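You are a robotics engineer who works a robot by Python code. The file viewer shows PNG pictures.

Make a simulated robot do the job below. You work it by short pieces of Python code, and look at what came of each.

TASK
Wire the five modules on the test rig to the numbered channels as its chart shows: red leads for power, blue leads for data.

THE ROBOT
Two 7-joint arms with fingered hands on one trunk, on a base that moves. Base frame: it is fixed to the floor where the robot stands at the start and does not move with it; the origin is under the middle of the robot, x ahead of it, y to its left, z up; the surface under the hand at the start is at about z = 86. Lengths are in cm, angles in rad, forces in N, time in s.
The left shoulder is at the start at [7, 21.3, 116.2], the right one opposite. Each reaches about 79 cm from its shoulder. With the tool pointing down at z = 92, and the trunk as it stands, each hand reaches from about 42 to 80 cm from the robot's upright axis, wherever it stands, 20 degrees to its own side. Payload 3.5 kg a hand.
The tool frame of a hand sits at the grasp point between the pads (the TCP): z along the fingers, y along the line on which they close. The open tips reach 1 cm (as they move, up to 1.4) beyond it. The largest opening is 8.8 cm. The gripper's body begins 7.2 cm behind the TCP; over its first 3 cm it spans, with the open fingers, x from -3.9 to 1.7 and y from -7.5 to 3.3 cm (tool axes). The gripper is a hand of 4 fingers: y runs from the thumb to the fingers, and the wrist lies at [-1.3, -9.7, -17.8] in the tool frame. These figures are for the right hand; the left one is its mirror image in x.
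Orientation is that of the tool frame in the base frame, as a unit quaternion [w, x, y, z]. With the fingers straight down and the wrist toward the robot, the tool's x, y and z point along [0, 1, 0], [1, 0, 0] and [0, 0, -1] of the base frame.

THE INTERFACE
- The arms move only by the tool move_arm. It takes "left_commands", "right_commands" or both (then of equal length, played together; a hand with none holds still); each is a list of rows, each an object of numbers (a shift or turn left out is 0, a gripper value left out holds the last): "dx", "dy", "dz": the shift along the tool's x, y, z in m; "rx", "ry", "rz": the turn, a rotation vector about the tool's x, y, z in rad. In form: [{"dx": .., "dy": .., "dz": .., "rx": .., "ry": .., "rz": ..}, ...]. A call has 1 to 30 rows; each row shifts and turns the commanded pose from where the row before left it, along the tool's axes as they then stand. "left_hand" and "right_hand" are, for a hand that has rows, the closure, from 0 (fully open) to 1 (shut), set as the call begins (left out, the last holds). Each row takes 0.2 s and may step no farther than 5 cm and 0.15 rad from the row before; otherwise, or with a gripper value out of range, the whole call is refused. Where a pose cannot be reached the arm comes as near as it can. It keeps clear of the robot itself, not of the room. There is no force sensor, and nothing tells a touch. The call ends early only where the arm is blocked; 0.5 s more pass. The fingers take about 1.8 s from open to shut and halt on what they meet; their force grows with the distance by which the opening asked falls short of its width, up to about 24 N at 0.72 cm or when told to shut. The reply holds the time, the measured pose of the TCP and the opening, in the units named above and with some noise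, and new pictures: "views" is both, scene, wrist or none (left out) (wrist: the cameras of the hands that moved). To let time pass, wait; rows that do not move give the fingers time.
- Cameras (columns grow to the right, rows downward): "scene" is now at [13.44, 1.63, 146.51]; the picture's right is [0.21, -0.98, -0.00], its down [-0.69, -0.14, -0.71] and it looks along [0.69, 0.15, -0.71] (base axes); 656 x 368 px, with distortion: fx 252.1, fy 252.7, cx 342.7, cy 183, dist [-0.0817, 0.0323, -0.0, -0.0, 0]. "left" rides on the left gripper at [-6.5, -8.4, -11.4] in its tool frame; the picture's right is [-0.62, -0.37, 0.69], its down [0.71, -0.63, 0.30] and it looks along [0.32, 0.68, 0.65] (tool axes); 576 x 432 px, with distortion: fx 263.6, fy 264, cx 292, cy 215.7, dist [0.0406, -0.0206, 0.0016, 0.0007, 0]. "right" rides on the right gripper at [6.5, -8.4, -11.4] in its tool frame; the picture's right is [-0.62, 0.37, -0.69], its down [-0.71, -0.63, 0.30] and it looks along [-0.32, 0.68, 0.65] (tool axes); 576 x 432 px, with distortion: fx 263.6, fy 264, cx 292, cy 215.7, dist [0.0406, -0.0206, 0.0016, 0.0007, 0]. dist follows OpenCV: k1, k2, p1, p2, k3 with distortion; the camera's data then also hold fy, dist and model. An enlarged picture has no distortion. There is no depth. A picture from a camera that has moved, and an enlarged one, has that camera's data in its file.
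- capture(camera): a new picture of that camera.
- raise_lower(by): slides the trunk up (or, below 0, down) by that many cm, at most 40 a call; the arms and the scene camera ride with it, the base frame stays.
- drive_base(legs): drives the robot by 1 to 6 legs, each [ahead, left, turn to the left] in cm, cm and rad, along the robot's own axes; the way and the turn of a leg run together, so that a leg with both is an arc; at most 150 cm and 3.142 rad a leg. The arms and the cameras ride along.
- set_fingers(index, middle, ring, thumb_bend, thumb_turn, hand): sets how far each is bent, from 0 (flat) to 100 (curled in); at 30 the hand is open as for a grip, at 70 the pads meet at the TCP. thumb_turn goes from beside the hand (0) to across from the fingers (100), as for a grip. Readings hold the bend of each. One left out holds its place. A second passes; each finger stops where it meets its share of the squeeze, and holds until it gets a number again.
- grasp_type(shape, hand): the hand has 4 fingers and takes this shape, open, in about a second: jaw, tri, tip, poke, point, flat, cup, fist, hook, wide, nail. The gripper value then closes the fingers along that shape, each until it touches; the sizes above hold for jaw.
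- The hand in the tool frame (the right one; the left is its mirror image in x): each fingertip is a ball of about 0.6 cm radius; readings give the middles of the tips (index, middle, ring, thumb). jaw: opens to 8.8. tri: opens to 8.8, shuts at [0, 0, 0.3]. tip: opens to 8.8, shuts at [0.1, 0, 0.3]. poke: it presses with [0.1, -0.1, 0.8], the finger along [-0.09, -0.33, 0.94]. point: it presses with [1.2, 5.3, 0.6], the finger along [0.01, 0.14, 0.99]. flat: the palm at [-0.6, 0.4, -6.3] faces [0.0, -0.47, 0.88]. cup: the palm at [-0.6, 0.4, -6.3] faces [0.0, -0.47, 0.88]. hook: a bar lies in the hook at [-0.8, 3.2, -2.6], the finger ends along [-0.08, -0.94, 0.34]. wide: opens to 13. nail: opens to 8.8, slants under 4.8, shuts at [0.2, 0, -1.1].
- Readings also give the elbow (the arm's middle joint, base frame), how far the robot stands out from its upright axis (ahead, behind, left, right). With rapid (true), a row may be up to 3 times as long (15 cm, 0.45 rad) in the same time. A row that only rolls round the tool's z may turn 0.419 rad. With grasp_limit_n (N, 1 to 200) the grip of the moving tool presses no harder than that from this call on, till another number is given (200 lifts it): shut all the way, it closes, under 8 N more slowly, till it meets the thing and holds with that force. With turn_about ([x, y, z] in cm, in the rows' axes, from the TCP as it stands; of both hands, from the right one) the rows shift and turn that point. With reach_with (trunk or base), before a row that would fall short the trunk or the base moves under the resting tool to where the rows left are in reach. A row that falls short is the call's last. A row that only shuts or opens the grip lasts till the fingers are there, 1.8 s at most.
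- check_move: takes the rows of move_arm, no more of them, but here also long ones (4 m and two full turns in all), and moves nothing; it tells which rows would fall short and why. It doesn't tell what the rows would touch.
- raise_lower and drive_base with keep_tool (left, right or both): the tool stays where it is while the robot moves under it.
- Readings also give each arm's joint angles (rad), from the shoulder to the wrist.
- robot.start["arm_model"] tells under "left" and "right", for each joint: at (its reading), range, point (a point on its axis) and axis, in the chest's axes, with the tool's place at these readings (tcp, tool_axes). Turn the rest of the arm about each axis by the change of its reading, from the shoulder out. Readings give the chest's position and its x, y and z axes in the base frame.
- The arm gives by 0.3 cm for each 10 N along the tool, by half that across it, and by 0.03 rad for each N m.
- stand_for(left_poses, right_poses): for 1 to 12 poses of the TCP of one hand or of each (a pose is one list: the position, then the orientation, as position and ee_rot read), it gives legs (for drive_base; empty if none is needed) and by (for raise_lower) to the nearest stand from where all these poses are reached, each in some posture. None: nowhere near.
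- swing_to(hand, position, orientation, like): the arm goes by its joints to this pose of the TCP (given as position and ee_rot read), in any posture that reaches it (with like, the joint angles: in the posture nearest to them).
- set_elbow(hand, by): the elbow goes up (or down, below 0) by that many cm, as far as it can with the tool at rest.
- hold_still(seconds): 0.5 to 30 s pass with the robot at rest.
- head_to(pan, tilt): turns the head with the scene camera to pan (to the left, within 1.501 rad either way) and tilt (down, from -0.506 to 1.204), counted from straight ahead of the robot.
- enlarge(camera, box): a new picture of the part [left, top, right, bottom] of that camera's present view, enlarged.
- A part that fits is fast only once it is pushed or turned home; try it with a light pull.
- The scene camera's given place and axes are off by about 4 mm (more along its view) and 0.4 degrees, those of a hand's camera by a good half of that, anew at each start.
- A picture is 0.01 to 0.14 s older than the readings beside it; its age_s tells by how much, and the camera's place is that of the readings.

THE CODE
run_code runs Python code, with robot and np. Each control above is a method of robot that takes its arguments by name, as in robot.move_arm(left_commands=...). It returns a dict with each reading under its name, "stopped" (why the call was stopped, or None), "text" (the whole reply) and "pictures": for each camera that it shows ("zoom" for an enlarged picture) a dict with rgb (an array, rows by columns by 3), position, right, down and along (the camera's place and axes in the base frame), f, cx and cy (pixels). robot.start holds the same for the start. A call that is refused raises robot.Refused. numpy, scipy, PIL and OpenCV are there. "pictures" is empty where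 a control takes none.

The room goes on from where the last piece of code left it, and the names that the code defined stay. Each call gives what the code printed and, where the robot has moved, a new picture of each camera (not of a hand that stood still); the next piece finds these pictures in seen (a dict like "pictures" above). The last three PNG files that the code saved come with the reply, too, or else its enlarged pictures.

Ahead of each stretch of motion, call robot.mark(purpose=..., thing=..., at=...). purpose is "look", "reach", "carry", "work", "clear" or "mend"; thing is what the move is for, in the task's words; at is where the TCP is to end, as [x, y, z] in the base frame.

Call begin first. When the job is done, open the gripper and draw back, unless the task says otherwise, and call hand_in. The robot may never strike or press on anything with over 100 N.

Request:
begin()

```text
The code runs in /workdir/runs/start0.
time: 0.0
left_position: [49.65, 12.15, 134.95]
left_ee_rot: [0.0, 0.708, 0.706, 0.0]
left_opening: 8.75
left_shape: jaw
left_bend: [30.0, 30.0, 30.0, 30.0, 97.0]
left_fingertips: [[-0.46, 4.91, 0.16], [0.97, 5.04, 0.35], [2.26, 4.96, -0.1], [0.01, -4.95, 0.12]]
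left_joint angles: [2.906, 0.07, 0.696, 1.14, 1.134, -0.946, -0.602]
left_elbow: [16.21, 21.51, 144.29]
right_position: [52.38, -24.64, 141.27]
right_ee_rot: [-0.001, 0.706, 0.708, -0.001]
right_opening: 8.78
right_shape: jaw
right_bend: [30.0, 30.0, 30.0, 30.0, 97.0]
right_fingertips: [[0.49, 4.94, 0.21], [-0.93, 5.02, 0.35], [-2.27, 5.0, 0.02], [-0.02, -5.05, 0.11]]
right_joint angles: [2.773, 0.124, -0.18, 0.637, -0.803, -1.45, 0.6]
right_elbow: [20.17, -25.53, 142.24]
trunk travel left (down, up): [-72.5, 11.5]
robot x, y, heading: [-0.12, -0.48, -0.004]
stands out: [58.8, 26.5, 28.8, 35.0]
chest position: [0.33, -0.08, 116.09]
chest axes: [[1.0, 0.0, -0.0027], [0.0, 1.0, 0.0005], [0.0027, -0.0005, 1.0]]
head pan, tilt: [0.208, 0.782]
at 0 s; pictures: scene, right, left
```

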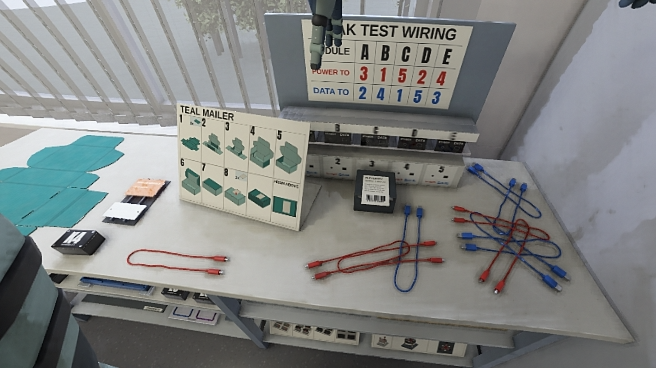

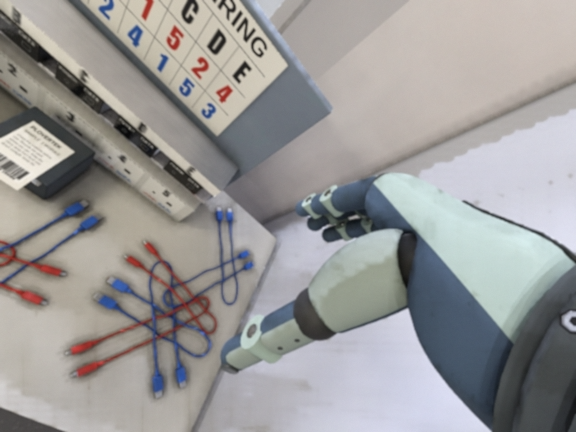

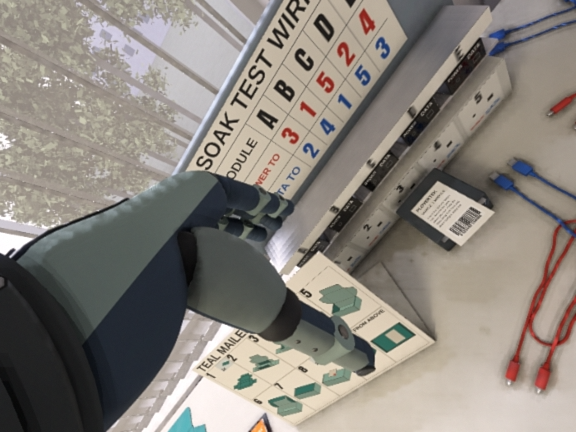

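```python
print(robot.start.keys())
from PIL import Image
import cv2
print(robot.start["arm_model"])
for k,v in robot.start['pictures'].items():
    print(k,{a:b for a,b in v.items() if a!='rgb'})
a=robot.enlarge(camera="scene",box=[290,100,490,212])
b=robot.enlarge(camera="scene",box=[420,150,620,300])
c=robot.enlarge(camera="scene",box=[290,190,470,300])
print(a['pictures']['zoom']['rgb'].shape, {k:v for k,v in a['pictures']['zoom'].items() if k!='rgb'})
print(a['text'])
```

```text
dict_keys(['stopped', 'text', 'time', 'left_position', 'left_ee_rot', 'left_opening', 'left_shape', 'left_bend', 'left_fingertips', 'left_joint angles', 'left_elbow', 'right_position', 'right_ee_rot', 'right_opening', 'right_shape', 'right_bend', 'right_fingertips', 'right_joint angles', 'right_elbow', 'trunk travel left (down, up)', 'robot x, y, heading', 'stands out', 'chest position', 'chest axes', 'head pan, tilt', 'pictures', 'arm_model'])
{'left': {'at': [2.90632, 0.06912, 0.69708, 1.13918, 1.13411, -0.94649, -0.60161], 'range': [[-1.15192, 2.96706], [-0.40143, 2.56563], [-2.56563, 2.56563], [0.03491, 2.51327], [-1.46608, 1.46608], [-2.00713, 2.00713], [-3.00197, 3.00197]], 'point': [[6.69, 14.6, 0.03], [6.69, 21.34, 0.02], [8.73, 21.96, 8.62], [15.66, 21.54, 28.28], [32.71, 10.25, 37.31], [39.11, 13.57, 36.87], [42.44, 13.57, 32.49]], 'axis': [[0.0, -1.0, 0.0005], [-0.9731, 0.0001, 0.2305], [-0.2299, -0.0695, -0.9707], [0.6126, 0.7648, -0.1998], [-0.1075, 0.331, 0.9375], [0.4506, -0.8243, 0.3427], [-0.6052, 0.0002, 0.7961]], 'slides': [False, False, False, False, False, False, False], 'tcp': [48.88, 12.31, 19.13], 'tool_axes': [[-0.0001, 1.0, -0.0002], [1.0, 0.0001, 0.0043], [0.0043, -0.0002, -1.0]]}, 'right': {'at': [2.77263, 0.12462, -0.17942, 0.63652, -0.80355, -1.45002, 0.59987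], 'range': [[-1.15192, 2.96706], [-0.40143, 2.56563], [-2.56563, 2.56563], [0.03491, 2.51327], [-1.46608, 1.46608], [-2.00713, 2.00713], [-3.00197, 3.00197]], 'point': [[6.69, -14.48, 0.04], [6.69, -21.23, 0.04], [9.84, -22.33, 8.25], [19.81, -25.4, 26.31], [36.63, -29.74, 40.36], [41.88, -25.69, 43.25], [45.2, -25.7, 38.87]], 'axis': [[0.0, -1.0, 0.0005], [0.9337, -0.0002, -0.3581], [0.3553, -0.1239, 0.9265], [0.2104, 0.9763, 0.0498], [0.5212, -0.0689, -0.8506], [0.4493, -0.8252, 0.3422], [0.6049, -0.0009, -0.7963]], 'slides': [False, False, False, False, False, False, False], 'tcp': [51.63, -24.45, 25.5], 'tool_axes': [[0.0003, 1.0, -0.0009], [1.0, -0.0003, 0.0038], [0.0038, -0.0009, -1.0]]}}
scene {'position': array([ 13.44,   1.63, 146.51]), 'right': array([ 0.206 , -0.9786, -0.001 ]), 'down': array([-0.6914, -0.1448, -0.7078]), 'along': array([ 0.6925,  0.1465, -0.7064]), 'f': 252.1, 'cx': 342.7, 'cy': 183.0, 'fy': 252.7, 'dist': array([-0.0817,  0.0323, -0.    , -0.    ,  0.    ]), 'model': 'radial', 'age_s': 0.116}
right {'position': array([ 44.13, -18.14, 152.88]), 'right': array([ 0.3687, -0.6194,  0.6931]), 'down': array([-0.6298, -0.7149, -0.3038]), 'along': array([ 0.6837, -0.3245, -0.6537]), 'f': 263.6, 'cx': 292.0, 'cy': 215.7, 'fy': 264.0, 'dist': array([ 0.0406, -0.0206,  0.0016,  0.0007,  0.    ]), 'model': 'radial', 'age_s': 0.133}
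left {'position': array([ 41.31,   5.79, 146.51]), 'right': array([-0.3691, -0.6197, -0.6925]), 'down': array([-0.6304,  0.7145, -0.3033]), 'along': array([ 0.6828,  0.3246, -0.6545]), 'f': 263.6, 'cx': 292.0, 'cy': 215.7, 'fy': 264.0, 'dist': array([ 0.0406, -0.0206,  0.0016,  0.0007,  0.    ]), 'model': 'radial', 'age_s': 0.12}
(373, 656, 3) {'position': array([ 13.44,   1.63, 146.51]), 'right': array([ 0.206 , -0.9786, -0.001 ]), 'down': array([-0.6914, -0.1448, -0.7078]), 'along': array([ 0.6925,  0.1465, -0.7064]), 'f': 805.0, 'cx': 170.3, 'cy': 275.5, 'age_s': 0.116}
3.19 times; it has an f, cx and cy of its own
at 0 s; pictures: 002_zoom.png, 003_zoom.png, 004_zoom.png
```

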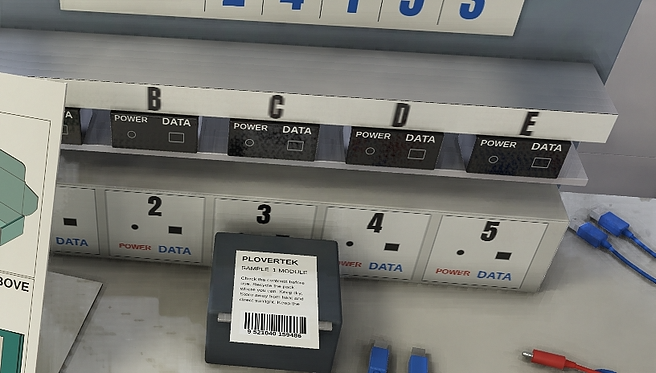

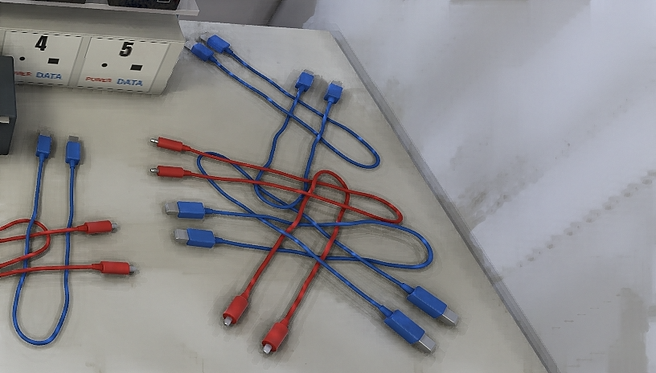

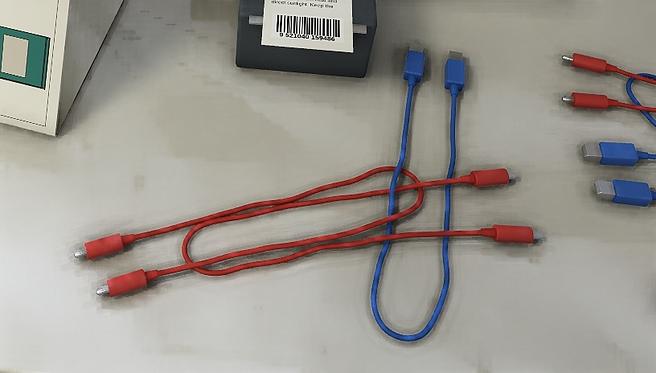

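```python
import os
def save(im,name):
    Image.fromarray(np.ascontiguousarray(im)).save(name)
a=robot.enlarge(camera="scene",box=[290,10,480,117])
b=robot.enlarge(camera="left",box=[270,100,470,300])
c=robot.enlarge(camera="left",box=[380,10,560,190])
print(os.listdir('.'))
```

```text
['now.json', '.link', '.new', '.mark', '.shown', 'printed.txt', 'pics']
at 0 s; pictures: 005_zoom.png, 006_zoom.png, 007_zoom.png
```

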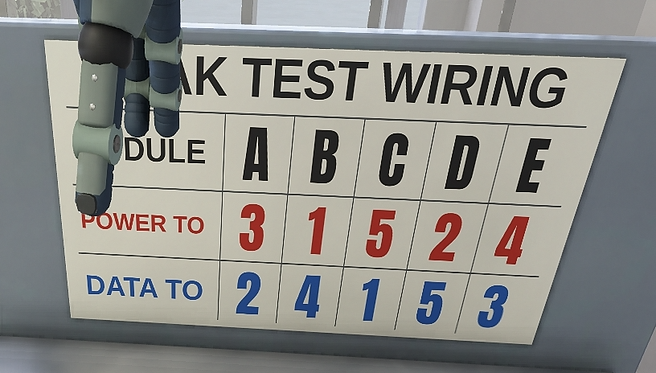

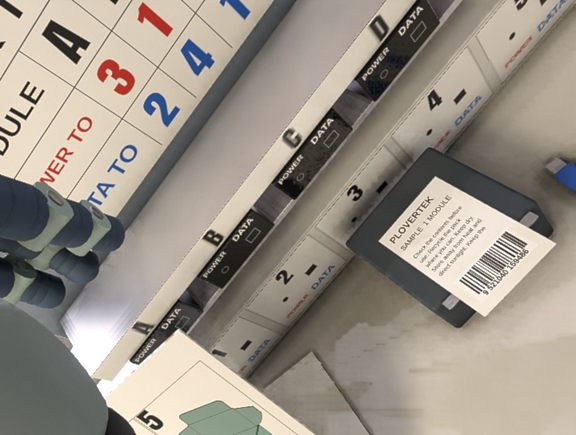

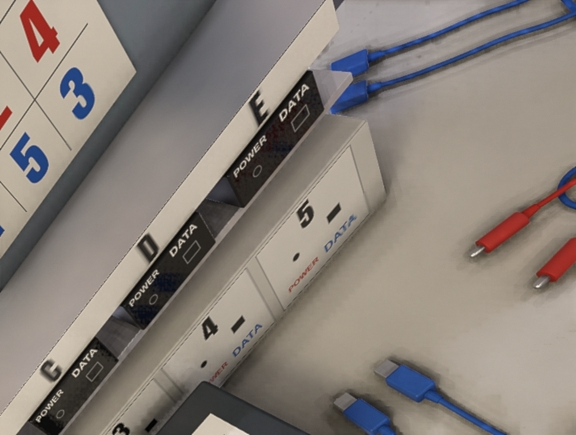

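```python
a=robot.enlarge(camera="scene",box=[390,125,480,190])
b=robot.enlarge(camera="right",box=[40,180,280,420])
c=robot.enlarge(camera="right",box=[0,0,240,240])
```

```text
at 0 s; pictures: 008_zoom.png, 009_zoom.png, 010_zoom.png
```

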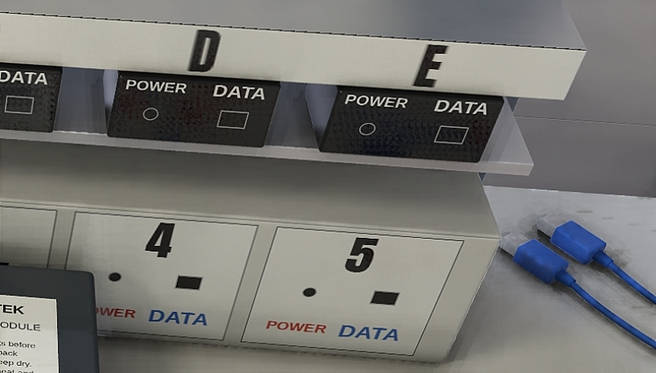

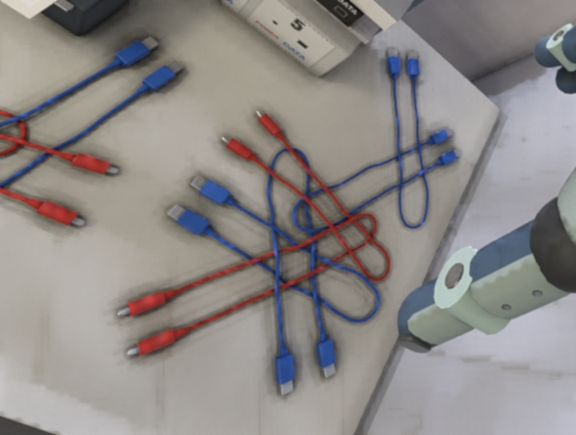

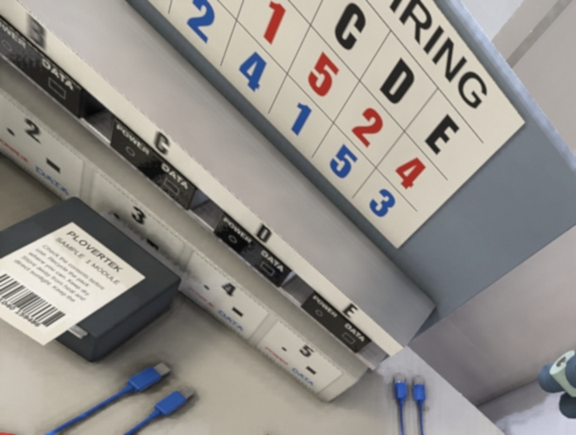

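```python
from scipy.spatial.transform import Rotation as Rot
from scipy.optimize import least_squares
np.set_printoptions(precision=3,suppress=True,linewidth=160)
def camR(c):
    R=np.array([c['right'],c['down'],c['along']]).T
    u,s,vt=np.linalg.svd(R); return u@vt
def Kof(c): return np.array([[c['f'],0,c['cx']],[0,c.get('fy',c['f']),c['cy']],[0,0,1.]])
def ray(c,uv):
    if 'dist' in c and c['dist'] is not None:
        p=cv2.undistortPoints(np.array([[uv]],float),Kof(c),np.array(c['dist'],float))[0,0]
    else:
        p=[(uv[0]-c['cx'])/c['f'],(uv[1]-c['cy'])/c.get('fy',c['f'])]
    d=camR(c)@np.array([p[0],p[1],1.]); return np.array(c['position'],float),d/np.linalg.norm(d)
def proj(c,P):
    P=np.atleast_2d(np.array(P,float)); q=(P-c['position'])@camR(c)
    d=np.array(c['dist'],float) if c.get('dist') is not None else np.zeros(5)
    return cv2.projectPoints(q,np.zeros(3),np.zeros(3),Kof(c),d)[0][:,0]
def onz(c,uv,z):
    o,d=ray(c,uv); return o+d*(z-o[2])/d[2]
def tri(obs):
    A=np.zeros((3,3));b=np.zeros(3)
    rs=[ray(c,uv) for c,uv in obs]
    for o,d in rs:
        M=np.eye(3)-np.outer(d,d);A+=M;b+=M@o
    P=np.linalg.solve(A,b)
    return P,[float(np.linalg.norm(np.cross(P-o,d))) for o,d in rs]
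def zoom(cam,box): return robot.enlarge(camera=cam,box=[int(round(x)) for x in box])['pictures']['zoom']
S0=robot.start['pictures']['scene'];L0=robot.start['pictures']['left'];R0=robot.start['pictures']['right']
zs=zoom('scene',[290,100,490,212]);zl=zoom('left',[270,100,470,300]);zl2=zoom('left',[380,10,560,190]);zr=zoom('right',[0,0,240,240])
print('5P',tri([(zs,(460,252)),(zl2,(296,257)),(zr,(284,357))]))
print('5D',tri([(zs,(503,256)),(zl2,(334,212)),(zr,(309,373))]))
print('2P',tri([(zs,(135,227)),(zl,(285,299)),(zr,(11,140))]))
print('2D',tri([(zs,(175,230)),(zl,(311,273)),(zr,(46,163))]))
print('EP',tri([(zs,(493,159)),(zl2,(257,171)),(zr,(321,315))]))
print('ED',tri([(zs,(541,163)),(zl2,(301,119)),(zr,(352,337))]))
print('BP',tri([(zs,(131,134)),(zl,(225,268))]))
print('BD',tri([(zs,(176,138)),(zl,(253,237)),(zr,(58,88))]))
```

```text
5P (array([ 78.749, -14.923,  89.458]), [0.19341053387468377, 0.3139139784733322, 0.2624905222424599])
5D (array([ 78.961, -18.922,  89.915]), [0.4356971207644353, 0.19501636835163527, 0.31054708812016324])
2P (array([75.1  , 18.717, 89.976]), [0.23246813572134198, 0.33784479476916224, 0.1893933204205666])
2D (array([74.859, 14.605, 90.929]), [0.5497436292734089, 0.2955063405569151, 0.4161196470900174])
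EP (array([ 78.968, -14.794, 101.413]), [0.40421621147417286, 0.12510082828909097, 0.32760871594985036])
ED (array([ 79.668, -19.111, 101.242]), [0.5235317163903449, 0.23053587503720385, 0.6523274061832401])
BP (array([ 75.116,  18.696, 101.886]), [0.20810359883962978, 0.20810359883963614])
BD (array([ 75.571,  14.622, 101.884]), [0.45396295445432966, 0.34060467249638166, 0.3984666032510651])
at 0 s; pictures: 012_zoom.png, 013_zoom.png, 014_zoom.png
```

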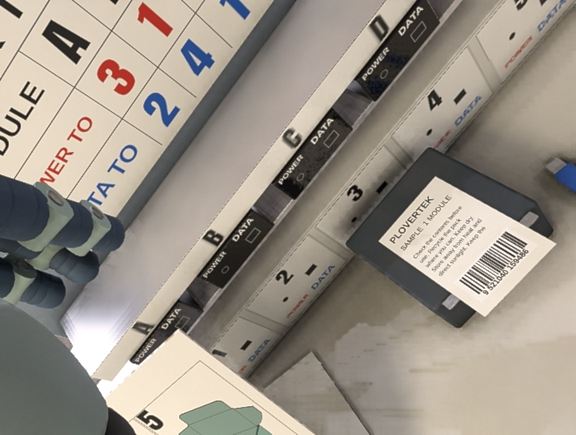

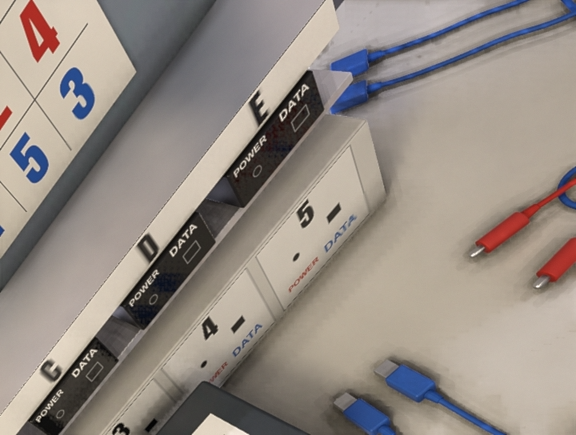

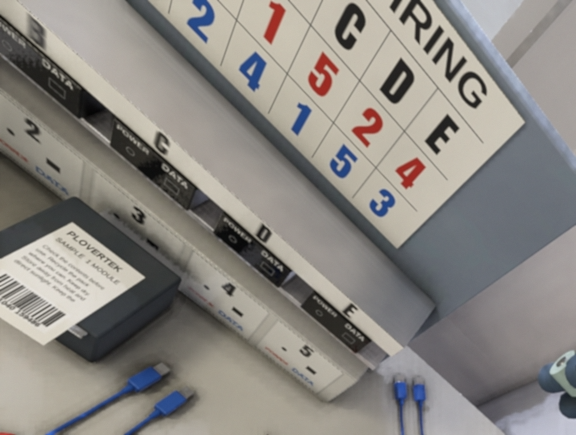

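```python
from PIL import ImageDraw
import time
def tiles(cam,box,k=4):
    W,H=(656,368) if cam=='scene' else (576,432)
    w,h=W/k,H/k
    nx=max(1,int(np.ceil((box[2]-box[0])/(w*0.85))));ny=max(1,int(np.ceil((box[3]-box[1])/(h*0.85))))
    out=[]
    for i in range(nx):
        for j in range(ny):
            cx=box[0]+(i+.5)*(box[2]-box[0])/nx;cy=box[1]+(j+.5)*(box[3]-box[1])/ny
            l=min(max(cx-w/2,0),W-w);t=min(max(cy-h/2,0),H-h)
            out.append(zoom(cam,[l,t,l+w,t+h]))
    return out
def sample(cs,P):
    sh=P.shape[:2];out=np.zeros(sh+(3,),np.uint8);best=np.full(sh,-1e9)
    for c in cs:
        q=(P-c['position'])@camR(c)
        x=q[...,0]/q[...,2];y=q[...,1]/q[...,2]
        if c.get('dist') is not None:
            k1,k2,p1,p2,k3=c['dist'];r2=x*x+y*y;s=1+k1*r2+k2*r2*r2
            x,y=x*s+2*p1*x*y+p2*(r2+2*x*x),y*s+p1*(r2+2*y*y)+2*p2*x*y
        u=(x*c['f']+c['cx']).astype(np.float32);v=(y*c.get('fy',c['f'])+c['cy']).astype(np.float32)
        H,W=c['rgb'].shape[:2]
        m=np.minimum(np.minimum(u,W-1-u),np.minimum(v,H-1-v))
        ok=(m>0)&(q[...,2]>0)
        sc=np.where(ok,m+c['f'],-1e9)
        im=cv2.remap(np.ascontiguousarray(c['rgb']),u,v,cv2.INTER_LINEAR)
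        w=sc>best;out[w]=im[w];best[w]=sc[w]
    return out
def topmap(cs,xr,yr,z,ppc=10,name='top.png',grid=5,pts=None):
    xs=xr[1]-np.arange(int((xr[1]-xr[0])*ppc))/ppc;ys=yr[1]-np.arange(int((yr[1]-yr[0])*ppc))/ppc
    X,Y=np.meshgrid(xs,ys,indexing='ij');P=np.stack([X,Y,np.full_like(X,z)],-1)
    im=sample(cs,P);I=Image.fromarray(im);d=ImageDraw.Draw(I,'RGBA')
    if grid:
        for x in np.arange(np.ceil(xr[0]/grid)*grid,xr[1],grid):
            r=(xr[1]-x)*ppc;d.line([(0,r),(I.width,r)],fill=(0,160,0,70));d.text((2,r),'%g'%x,fill=(0,0,0,255))
        for y in np.arange(np.ceil(yr[0]/grid)*grid,yr[1],grid):
            c=(yr[1]-y)*ppc;d.line([(c,0),(c,I.height)],fill=(0,160,0,70));d.text((c+2,2),'%g'%y,fill=(0,0,0,255))
    if pts is not None:
        for p in pts:
            r=(xr[1]-p[0])*ppc;c=(yr[1]-p[1])*ppc;d.ellipse([c-2,r-2,c+2,r+2],fill=(255,255,0,255))
    if name: I.save(name)
    return im
t=time.time()
T0=tiles('scene',[100,90,656,368],4)
print(len(T0),time.time()-t)
topmap(T0+[S0],(30,100),(-50,70),86.3,ppc=11)
ZL=zl2;ZR=zoom('right',[40,180,280,420]);ZS=zoom('scene',[420,150,620,300])
print('red tip',tri([(ZS,(152,142)),(zl2,(474,253)),(ZR,(257,113))]))
print('blue',tri([(ZS,(73,152)),(zl2,(410,384)),(ZR,(160,78))]))
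print('blue near',tri([(ZS,(407,328)),(ZR,(286,368))]))
print('blue far',tri([(ZS,(219,46)),(ZR,(394,66)),(zl2,(354,62))]))
```

```text
16 10.41488003730774
red tip (array([ 70.36 , -21.698,  84.979]), [0.4933293052046577, 0.14787390572271966, 0.5078485549175074])
blue (array([ 65.937, -11.298,  85.365]), [0.4198357898851499, 0.16675849691885022, 0.45086798743135215])
blue near (array([ 50.112, -45.14 ,  84.483]), [0.5341651936189069, 0.5341651936189076])
blue far (array([ 87.892, -30.756,  89.421]), [1.4516467109860163, 1.003876468740979, 1.0851057388120668])
at 0 s; pictures: top.png
```

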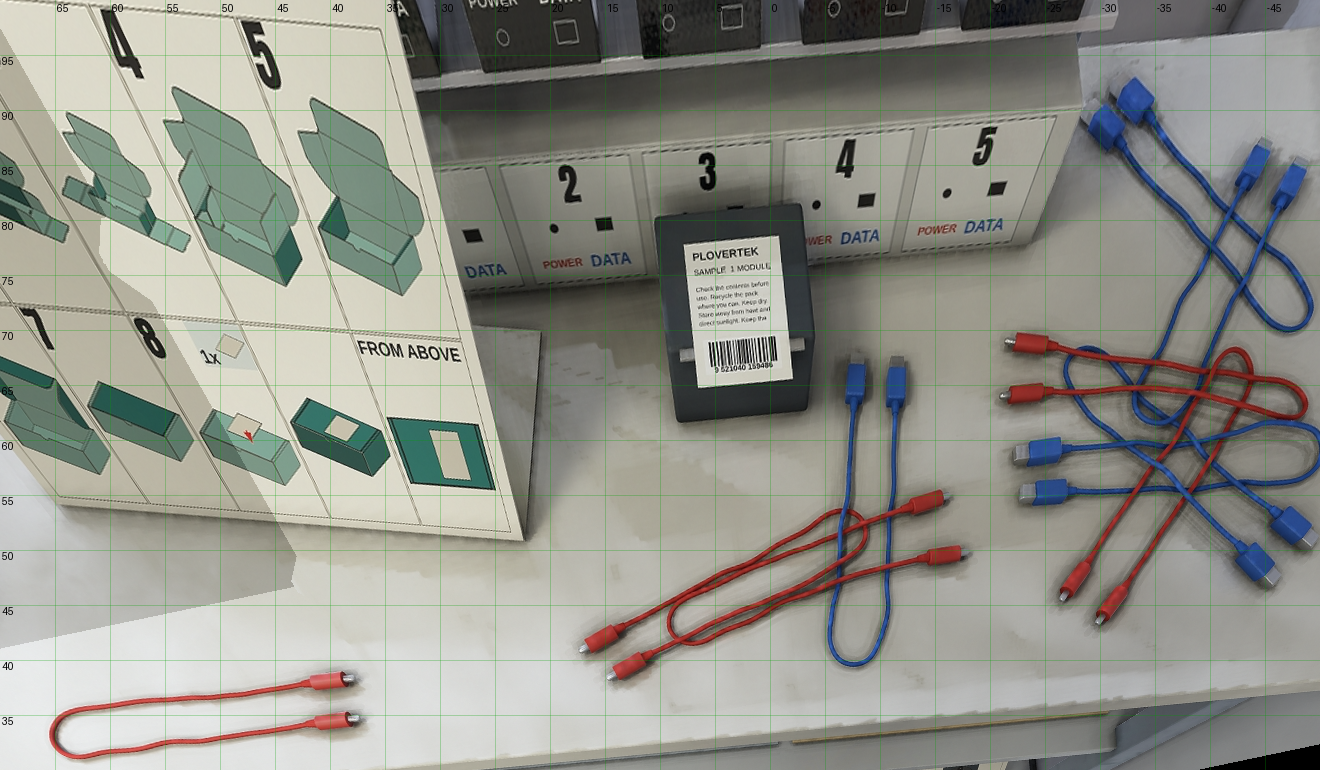

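```python
def show(ims,name,scale=1,grid=50):
    outs=[]
    for c in ims:
        im=c['rgb'] if isinstance(c,dict) else c
        I=Image.fromarray(np.ascontiguousarray(im))
        if scale!=1: I=I.resize((int(I.width*scale),int(I.height*scale)),Image.BICUBIC)
        if grid:
            d=ImageDraw.Draw(I,'RGBA')
            for x in range(0,im.shape[1],grid):
                d.line([((x+.5)*scale,0),((x+.5)*scale,6)],fill=(0,255,0,255));d.text((x*scale+2,6),str(x),fill=(255,0,255,255))
            for y in range(0,im.shape[0],grid):
                d.line([(0,(y+.5)*scale),(6,(y+.5)*scale)],fill=(0,255,0,255));d.text((7,y*scale),str(y),fill=(255,0,255,255))
        outs.append(I)
    W=sum(o.width for o in outs);H=max(o.height for o in outs);I=Image.new('RGB',(W,H));x=0
    for o in outs: I.paste(o,(x,0));x+=o.width
    I.save(name)
A1=zoom('scene',[160,90,420,240]);A2=zoom('left',[270,150,510,400]);A3=zoom('right',[0,70,140,210]);A4=zoom('scene',[330,155,430,220])
show([A1,A2],'a.png',grid=0);show([A4,A3],'b.png',grid=0)
print(A1['rgb'].shape,A2['rgb'].shape,A3['rgb'].shape,A4['rgb'].shape)
```

```text
(373, 656, 3) (435, 576, 3) (435, 576, 3) (373, 656, 3)
at 0 s; pictures: a.png, b.png
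```

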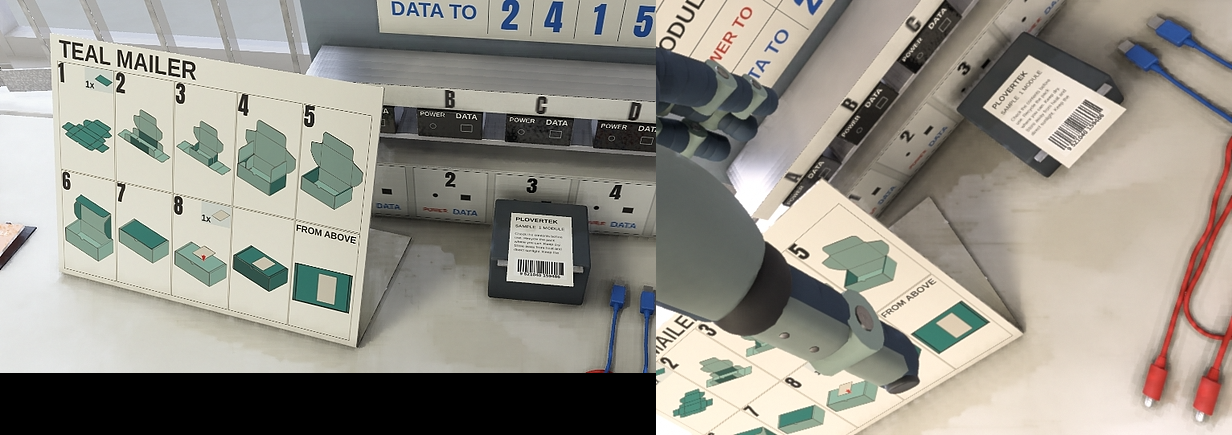

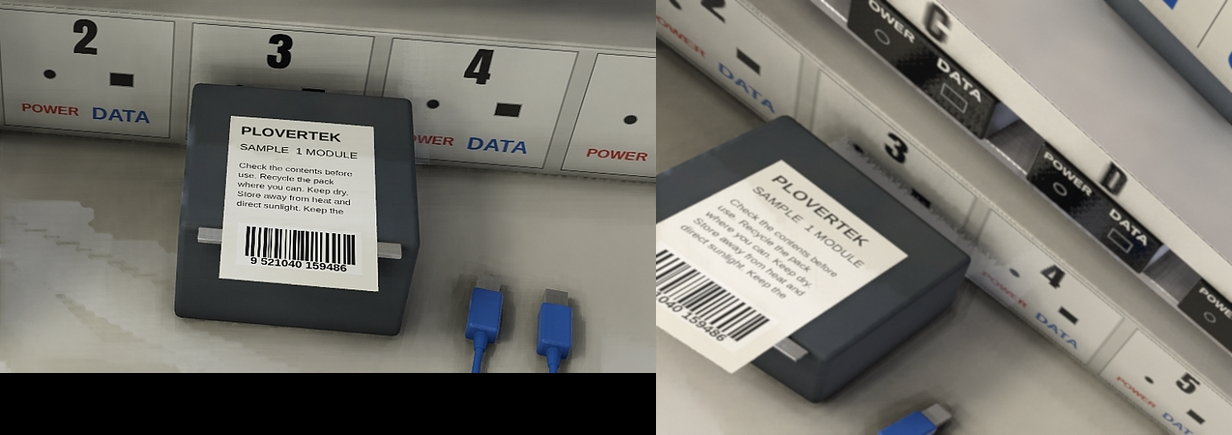

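```python
obs={
'box rl':[(A4,(194,84)),(A2,(301,104)),(A3,(131,116))],
'box rr':[(A4,(411,98)),(A2,(370,33)),(A3,(318,258))],
'lab TL':[(A4,(231,116)),(A2,(322,105)),(A3,(127,161))],
'lab TR':[(A4,(375,126)),(A2,(374,53)),(A3,(252,257))],
'lab BR':[(A4,(378,291)),(A2,(465,107)),(A3,(73,373))],
'lab BL':[(A4,(219,279)),(A2,(412,168))],
'box fr':[(A4,(400,335)),(A3,(163,401))],
'box fl':[(A4,(176,316)),(A2,(387,179))],
'bar r':[(A4,(401,252)),(A3,(148,355))],
'bd TR':[(A1,(384,86)),(A2,(164,179))],
'bd BR':[(A1,(357,347)),(A2,(367,336))],
'base R':[(A1,(411,235)),(A2,(273,196))],
'4P':[(A4,(433,104)),(A3,(358,273)),(zl2,(204,364))],
'4D':[(A4,(508,110)),(A3,(412,316)),(zl2,(238,324))],
'2P':[(A4,(50,74)),(A3,(39,21)),(zl,(285,299))],
'2D':[(A4,(121,80)),(A3,(92,61)),(zl,(311,273))],
'5P':[(A4,(630,120)),(A3,(492,380)),(zl2,(296,257))],
}
for k,o in obs.items():
    P,e=tri(o);print(k,P,np.round(e,2))
```

```text
box rl [73.601  9.731 92.67 ] [0.35 0.26 0.36]
box rr [74.757 -1.99  92.515] [0.43 0.43 0.57]
lab TL [71.592  7.695 92.4  ] [0.54 0.3  0.28]
lab TR [71.84  -0.271 92.905] [0.41 0.05 0.41]
lab BR [60.6   -1.265 92.468] [0.52 0.21 0.36]
lab BL [59.679  6.264 92.113] [0.22 0.22]
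box fr [64.36  -3.134 84.905] [0.56 0.56]
box fl [63.19   9.026 84.283] [0.42 0.42]
bar r [63.59  -2.27  92.287] [0.48 0.48]
bd TR [ 66.045  21.385 112.788] [0.33 0.33]
bd BR [51.016 22.63  86.212] [0.29 0.29]
base R [70.35  21.165 86.297] [0.19 0.19]
4P [77.5   -3.448 90.038] [0.5  0.45 0.12]
4D [78.004 -7.735 89.939] [0.51 0.46 0.09]
2P [76.172 18.986 88.804] [0.28 0.23 0.45]
2D [75.552 14.723 90.106] [0.47 0.42 0.43]
5P [ 78.722 -14.621  89.847] [0.55 0.5  0.06]
at 0 s; pictures: none, as the robot has not moved
```

```python
B1=zoom('scene',[295,235,375,290]);B2=zoom('scene',[440,205,520,260]);B3=zoom('left',[485,340,576,410]);B4=zoom('left',[470,140,566,212])
B5=zoom('scene',[420,105,520,190]);B6=zoom('right',[150,130,250,230])
show([B1,B2],'a.png',grid=0);show([B3,B4],'b.png',grid=0);show([B5,B6],'c.png',grid=0)
for b in (B1,B2,B3,B4,B5,B6): print(b['f'],b['rgb'].shape)
```

```text
1664.8 (373, 656, 3)
1629.6 (373, 656, 3)
1649.0 (435, 576, 3)
1620.5 (435, 576, 3)
1066.0 (373, 656, 3)
1152.2 (435, 576, 3)
at 0 s; pictures: a.png, b.png, c.png
```

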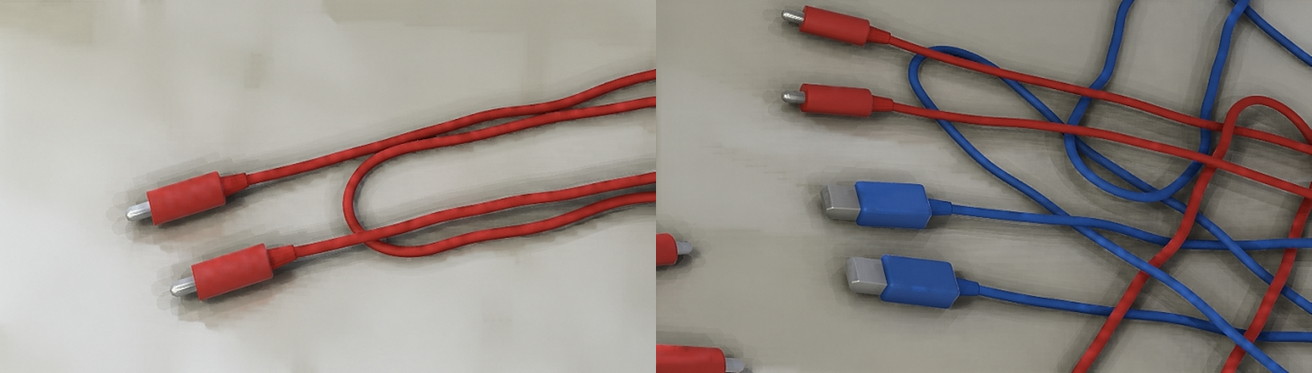

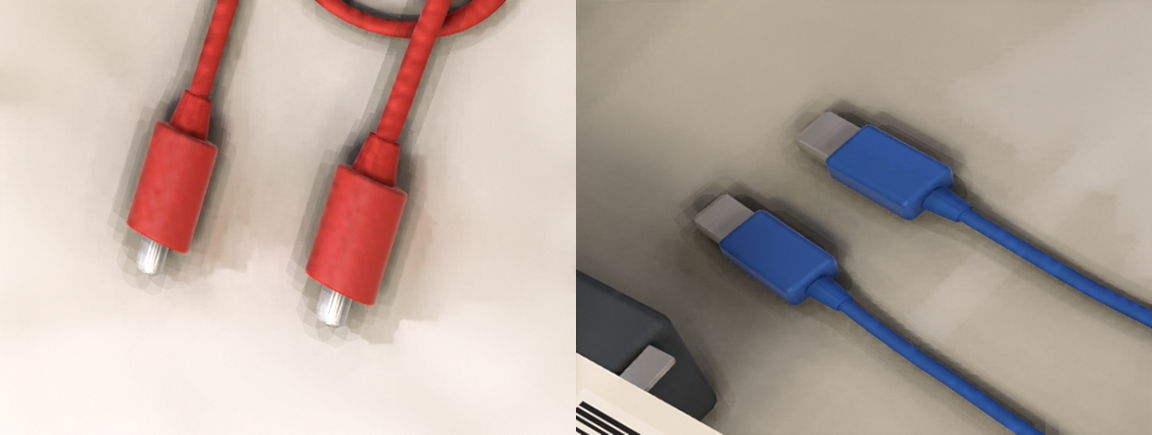

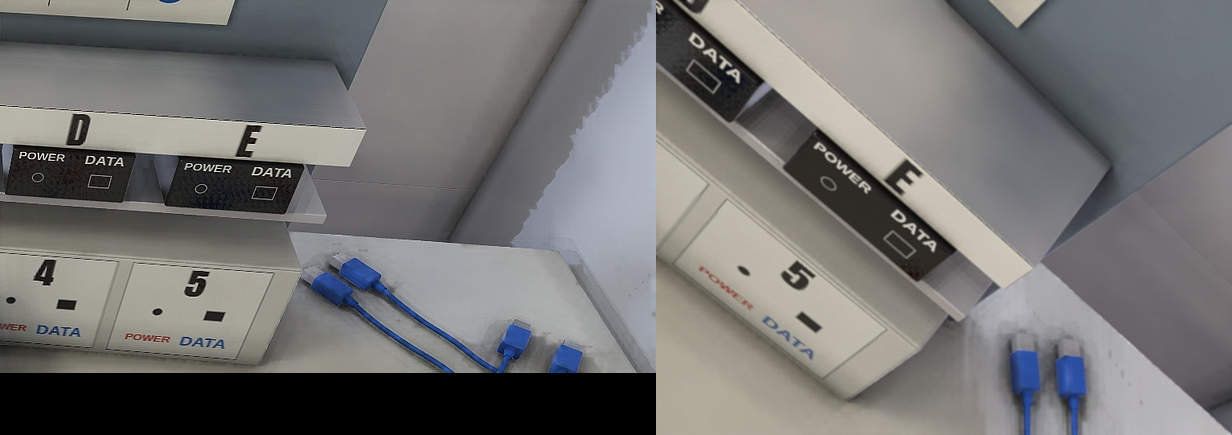

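```python
obs.update({
'EP':[(B5,(201,188)),(B6,(172,184)),(zl2,(257,171))],
'ED':[(B5,(266,193)),(B6,(244,245)),(zl2,(301,119))],
'DD':[(B5,(100,182)),(B6,(47,76)),(zl2,(192,253))],
'5Pb':[(B5,(157,311)),(B6,(88,271)),(zl2,(296,257))],
'5D':[(B5,(214,316)),(B6,(153,323)),(zl2,(334,212))],
'top fr':[(B5,(366,129)),(B6,(376,268)),(zl2,(333,0))][:2],
'top fr low':[(B5,(351,166)),(B6,(345,289))],
'top rr':[(B5,(332,61)),(B6,(456,167))],
'shelf fr':[(B5,(326,216)),(B6,(308,316)),(zl2,(351,75))],
'unit br':[(B5,(261,363)),(B6,(194,400)),(zl2,(384,199))],
'redtip1':[(B1,(129,215)),(B3,(148,268))],
'redtip2':[(B1,(173,291)),(B3,(331,319))],
'redrel1':[(B1,(246,180)),(B3,(200,94))],
'redrel2':[(B1,(294,251)),(B3,(386,137))],
'bluerel1':[(A4,(479,349)),(B4,(270,305))],
'bluerel2':[(A4,(553,363)),(B4,(392,213))],
'BD':[(zs,(176,138)),(zl,(253,237)),(zr,(58,88))],
'BP':[(zs,(131,134)),(zl,(225,268))],
'redtipR':[(B2,(128,14)),(zl2,(474,253)),(ZR,(257,113))],
})
def which(c):
    for i,k in enumerate((S0,L0,R0)):
        if np.allclose(c['position'],k['position'],atol=0.3): return i
def adj(c,d):
    c2=dict(c);R=Rot.from_rotvec(d[3:]).as_matrix()@camR(c)
    c2['position']=np.array(c['position'])+d[:3];c2['right'],c2['down'],c2['along']=R.T
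    return c2
keys=[k for k in obs if not k.startswith('box')]
P0=np.array([tri(obs[k])[0] for k in keys])
sg=np.array([[.4]*3+[.007]*3,[.25]*3+[.006]*3,[.25]*3+[.006]*3])
def res(x):
    D=x[:18].reshape(3,6);P=x[18:].reshape(-1,3);r=list((D/sg).ravel())
    for k,p in zip(keys,P):
        for c,uv in obs[k]:
            r+=list((proj(adj(c,D[which(c)]),p)[0]-uv)/1.5)
    return np.array(r)
s=least_squares(res,np.r_[np.zeros(18),P0.ravel()],loss='soft_l1')
D0=s.x[:18].reshape(3,6);print(D0)
for k in obs:
    P,e=tri([(adj(c,D0[which(c)]),uv) for c,uv in obs[k]]);print(k,P,np.round(e,2))
```

```text
[[ 0.271  0.343  0.078 -0.005  0.     0.008]
 [ 0.017  0.044  0.037  0.001 -0.002 -0.002]
 [-0.115 -0.179 -0.069  0.     0.002  0.001]]
box rl [73.645  9.92  92.625] [0.32 0.46 0.16]
box rr [74.74  -1.816 92.621] [0.1  0.31 0.21]
lab TL [71.623  7.87  92.386] [0.13 0.35 0.27]
lab TR [71.824 -0.106 93.005] [0.07 0.09 0.03]
lab BR [60.58  -1.132 92.626] [0.12 0.28 0.21]
lab BL [59.668  6.517 92.486] [0.04 0.04]
box fr [64.264 -2.983 85.129] [0.16 0.16]
box fl [63.248  9.274 84.537] [0.25 0.25]
bar r [63.533 -2.097 92.416] [0.07 0.07]
bd TR [ 66.508  21.895 112.465] [0.08 0.08]
bd BR [51.213 22.926 86.014] [0.18 0.18]
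base R [70.688 21.547 86.018] [0.02 0.02]
4P [77.457 -3.269 90.185] [0.03 0.02 0.03]
4D [77.919 -7.542 90.164] [0.03 0.02 0.04]
2P [76.297 19.241 88.599] [0.4  0.51 0.23]
2D [75.662 14.952 89.946] [0.12 0.09 0.21]
5P [ 78.565 -14.384  90.201] [0.04 0.03 0.05]
EP [ 78.511 -14.38  102.013] [0.03 0.03 0.02]
ED [ 78.941 -18.674 101.969] [0.04 0.04 0.06]
DD [ 77.816  -7.501 101.929] [0.02 0.04 0.03]
5Pb [ 78.621 -14.395  90.201] [0.04 0.02 0.02]
5D [ 79.051 -18.685  90.212] [0.06 0.01 0.07]
top fr [ 79.837 -23.402 107.286] [0.02 0.02]
top fr low [ 79.619 -23.394 104.548] [0.04 0.04]
top rr [ 88.697 -22.665 107.079] [0.1 0.1]
shelf fr [ 79.991 -23.471  99.988] [0.02 0.07 0.08]
unit br [ 80.033 -23.643  84.979] [0.18 0.06 0.22]
redtip1 [41.226 17.698 85.732] [0.01 0.01]
redtip2 [38.752 15.138 85.635] [0.01 0.01]
redrel1 [43.617 13.65  85.72 ] [0.02 0.02]
redrel2 [41.092 11.055 85.971] [0.01 0.01]
bluerel1 [63.435 -7.168 85.944] [0.03 0.03]
bluerel2 [ 63.057 -10.948  86.31 ] [0. 0.]
BD [ 75.728  14.892 101.695] [0.06 0.1  0.05]
BP [ 75.5    19.119 101.665] [0.07 0.07]
redtipR [ 70.08  -21.28   85.874] [0.14 0.11 0.09]
at 0 s; pictures: none, as the robot has not moved
```

```python
a=topmap([adj(B3,D0[1])],(36,46),(9,19),85.8,ppc=50,name=None)
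b=topmap([adj(B4,D0[1])],(60,70),(-14,-4),85.8,ppc=50,name=None)
show([a,b],'a.png',grid=50)
robot.mark(purpose='look',thing='the floor before the bench')
r=robot.head_to(pan=0,tilt=1.2)
Sf=r['pictures']['scene']
print(r['text'])
show([Sf],'b.png',scale=2)
```

```text
time: 1.3
left_position: [49.64, 12.18, 134.96]
left_ee_rot: [-0.001, 0.708, 0.706, 0.0]
left_opening: 8.75
left_shape: jaw
left_bend: [30.0, 30.0, 30.0, 30.0, 97.0]
left_fingertips: [[-0.46, 4.91, 0.16], [0.97, 5.04, 0.35], [2.26, 4.96, -0.1], [0.01, -4.95, 0.12]]
left_joint angles: [2.906, 0.068, 0.695, 1.138, 1.134, -0.949, -0.604]
left_elbow: [16.08, 21.4, 144.31]
right_position: [52.37, -24.66, 141.26]
right_ee_rot: [-0.001, 0.706, 0.708, -0.001]
right_opening: 8.78
right_shape: jaw
right_bend: [30.0, 30.0, 30.0, 30.0, 97.0]
right_fingertips: [[0.49, 4.94, 0.21], [-0.93, 5.02, 0.35], [-2.27, 5.0, 0.02], [-0.02, -5.05, 0.11]]
right_joint angles: [2.772, 0.126, -0.178, 0.635, -0.803, -1.452, 0.599]
right_elbow: [20.17, -25.53, 142.24]
trunk travel left (down, up): [-72.5, 11.5]
robot x, y, heading: [-0.12, -0.48, -0.004]
stands out: [58.8, 26.5, 28.8, 35.0]
chest position: [0.33, -0.07, 116.09]
chest axes: [[1.0, 0.0, -0.0027], [0.0, 1.0, 0.0005], [0.0027, -0.0005, 1.0]]
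head pan, tilt: [0.0, 1.199]
at 1 s; pictures: scene, a.png, b.png
```

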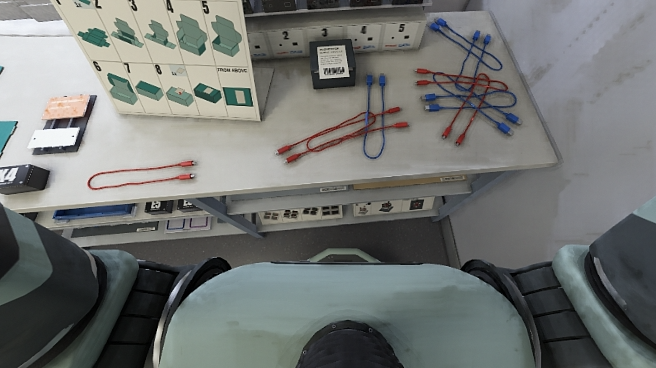

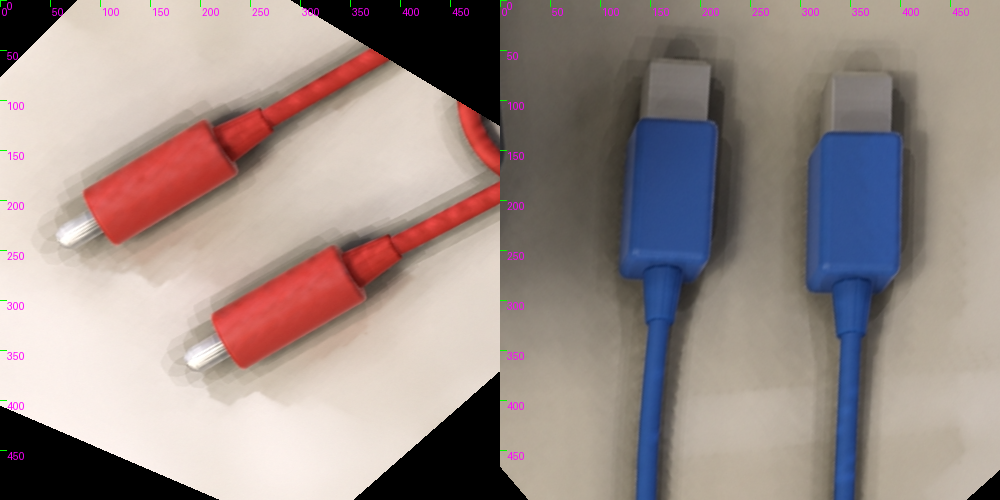

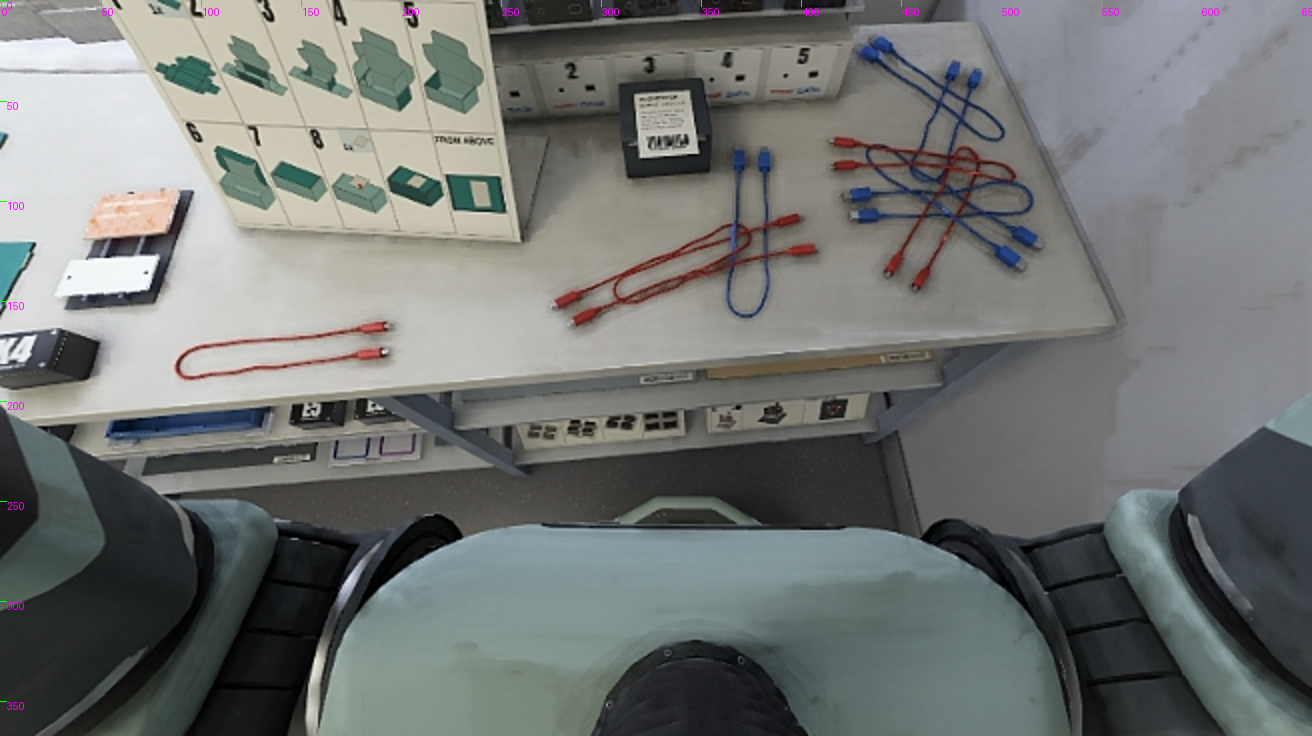

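```python
for n,uv,z in [('leg1',(262,237),0),('leg2',(434,221),0),('wall floor',(447,216),0),('wall floor2',(459,265),0),('edge l',(0,213),85.1),('edge m',(300,185),85.1),('corner',(559,161),85.1),('corner far',(487,11),85.1),('bumper',(339,247),10),('bumper',(339,247),25),('bumper',(339,247),60),('bumper',(339,247),85),('chest',(339,262),122),('shelf',(350,222),20)]:
    print(n,onz(Sf,uv,z))
print(Sf['position'],Sf['along'])
AM=robot.start['arm_model']
def mkfk(h):
    m=AM[h];q0=np.array(m['at']);pts=np.array(m['point']);ax=np.array(m['axis']);ax/=np.linalg.norm(ax,axis=1)[:,None]
    Rt=np.array(m['tool_axes']).T;u,_,vt=np.linalg.svd(Rt);Rt=u@vt;pt=np.array(m['tcp'])
    Ks=[np.array([[0,-a[2],a[1]],[a[2],0,-a[0]],[-a[1],a[0],0]]) for a in ax]
    def fk(q):
        R=np.eye(3);t=np.zeros(3);P=[];A=[]
        for i in range(7):
            P.append(R@pts[i]+t);A.append(R@ax[i])
            d=q[i]-q0[i];Ri=np.eye(3)+np.sin(d)*Ks[i]+(1-np.cos(d))*Ks[i]@Ks[i]
            t=t+R@(pts[i]-Ri@pts[i]);R=R@Ri
        return R@pt+t,R@Rt,np.array(P),np.array(A)
    return fk
FK={h:mkfk(h) for h in ('left','right')};LIM={h:np.array(AM[h]['range']) for h in FK}
for h in FK:
    p,R,P,A=FK[h](AM[h]['at']);print(h);print((P-p)@R);print(A@R)
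    p,R,P,A=FK[h](np.zeros(7));print('zero',p);print(R);print(P);print(A)
```

```text
leg1 [33.58  45.998  0.   ]
leg2 [ 42.721 -53.297   0.   ]
wall floor [ 45.634 -61.483   0.   ]
wall floor2 [ 17.841 -64.442   0.   ]
edge l [25.774 84.244 85.1  ]
edge m [33.081 10.555 85.1  ]
corner [ 39.909 -58.409  85.1  ]
corner far [ 99.778 -52.031  85.1  ]
bumper [27.034  1.907 10.   ]
bumper [25.236  1.685 25.   ]
bumper [21.04   1.167 60.   ]
bumper [18.042  0.797 85.   ]
chest [ 12.389   0.244 122.   ]
shelf [38.025 -3.653 20.   ]
[ 11.02  -0.07 143.57] [ 0.36   0.    -0.933]
left
[[  2.298 -42.272  18.918]
 [  9.038 -42.271  18.927]
 [  9.656 -40.194  10.335]
 [  9.231 -33.179  -9.295]
 [ -2.062 -16.092 -18.249]
 [  1.257  -9.694 -17.782]
 [  1.258  -6.382 -13.388]]
[[-1.    -0.    -0.   ]
 [ 0.    -0.972 -0.235]
 [-0.069 -0.234  0.97 ]
 [ 0.765  0.612  0.202]
 [ 0.331 -0.103 -0.938]
 [-0.824  0.452 -0.341]
 [ 0.    -0.602 -0.799]]
zero [  3.939  20.05  -78.907]
[[-0.   0.8 -0.6]
 [ 1.  -0.  -0. ]
 [-0.  -0.6 -0.8]]
[[  6.69   14.6     0.03 ]
 [  6.688  21.34    0.033]
 [  6.71   21.339  -8.827]
 [  3.876  21.323 -29.484]
 [  6.829  21.316 -51.642]
 [  6.847  21.316 -58.865]
 [  6.861  21.314 -64.367]]
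[[ 0.    -1.     0.   ]
 [ 1.    -0.     0.003]
 [-0.003  0.001  1.   ]
 [-0.     1.    -0.001]
 [ 1.     0.     0.003]
 [ 0.    -1.     0.   ]
 [-0.002  0.001  1.   ]]
right
[[  9.979 -45.039  25.28 ]
 [  3.229 -45.037  25.286]
 [  2.123 -41.856  17.089]
 [ -0.96  -31.816  -0.93 ]
 [ -5.308 -14.942 -14.912]
 [ -1.259  -9.682 -17.786]
 [ -1.264  -6.379 -13.393]]
[[-1.     0.     0.   ]
 [ 0.     0.932  0.362]
 [-0.125  0.359 -0.925]
 [ 0.976  0.21  -0.05 ]
 [-0.068  0.518  0.853]
 [-0.825  0.451 -0.34 ]
 [-0.     0.602  0.799]]
zero [  3.929 -20.013 -78.898]
[[ 0.   0.8 -0.6]
 [ 1.  -0.  -0. ]
 [-0.  -0.6 -0.8]]
[[  6.69  -14.48    0.04 ]
 [  6.689 -21.23    0.047]
 [  6.712 -21.237  -8.816]
 [  3.88  -21.247 -29.479]
 [  6.826 -21.257 -51.625]
 [  6.847 -21.266 -58.858]
 [  6.855 -21.27  -64.354]]
[[ 0.    -1.     0.   ]
 [-1.    -0.    -0.003]
 [ 0.003 -0.001 -1.   ]
 [ 0.     1.    -0.   ]
 [-1.     0.    -0.003]
 [-0.    -1.     0.   ]
 [ 0.003 -0.    -1.   ]]
at 1 s; pictures: none, as the robot has not moved
```

```python
robot.mark(purpose='look',thing='the right hand in its pinch shape')
r=robot.grasp_type(shape='tip',hand='right')
print(r['text'])
r=robot.head_to(pan=-0.15,tilt=0.1)
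Sh=r['pictures']['scene']
H1=zoom('scene',[330,40,600,260]);H2=zoom('scene',[60,60,330,280])
show([H2,H1],'a.png',grid=0)
Rh=robot.capture(camera='right')['pictures']['right']
show([Rh],'b.png',scale=1.5)
```

```text
time: 2.2
left_position: [49.63, 12.17, 134.96]
left_ee_rot: [-0.001, 0.708, 0.706, 0.0]
left_opening: 8.75
left_shape: jaw
left_bend: [30.0, 30.0, 30.0, 30.0, 97.0]
left_fingertips: [[-0.46, 4.91, 0.16], [0.97, 5.04, 0.35], [2.26, 4.96, -0.1], [0.01, -4.95, 0.12]]
left_joint angles: [2.906, 0.068, 0.695, 1.138, 1.134, -0.949, -0.604]
left_elbow: [16.08, 21.4, 144.31]
right_position: [52.36, -24.66, 141.26]
right_ee_rot: [-0.001, 0.706, 0.708, -0.001]
right_opening: 8.54
right_shape: tip
right_bend: [31.0, 90.0, 92.0, 33.0, 97.0]
right_fingertips: [[0.0, 4.82, 0.16], [-0.85, -0.33, -3.65], [-2.14, -0.53, -4.24], [-0.02, -5.05, 0.11]]
right_joint angles: [2.772, 0.126, -0.178, 0.635, -0.803, -1.452, 0.599]
right_elbow: [20.17, -25.53, 142.24]
trunk travel left (down, up): [-72.5, 11.5]
robot x, y, heading: [-0.12, -0.48, -0.004]
stands out: [57.9, 26.5, 28.8, 35.0]
chest position: [0.32, -0.08, 116.09]
chest axes: [[1.0, 0.0, -0.0026], [0.0, 1.0, 0.0005], [0.0026, -0.0005, 1.0]]
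head pan, tilt: [0.0, 1.199]
at 4 s; pictures: scene, a.png, b.png
```

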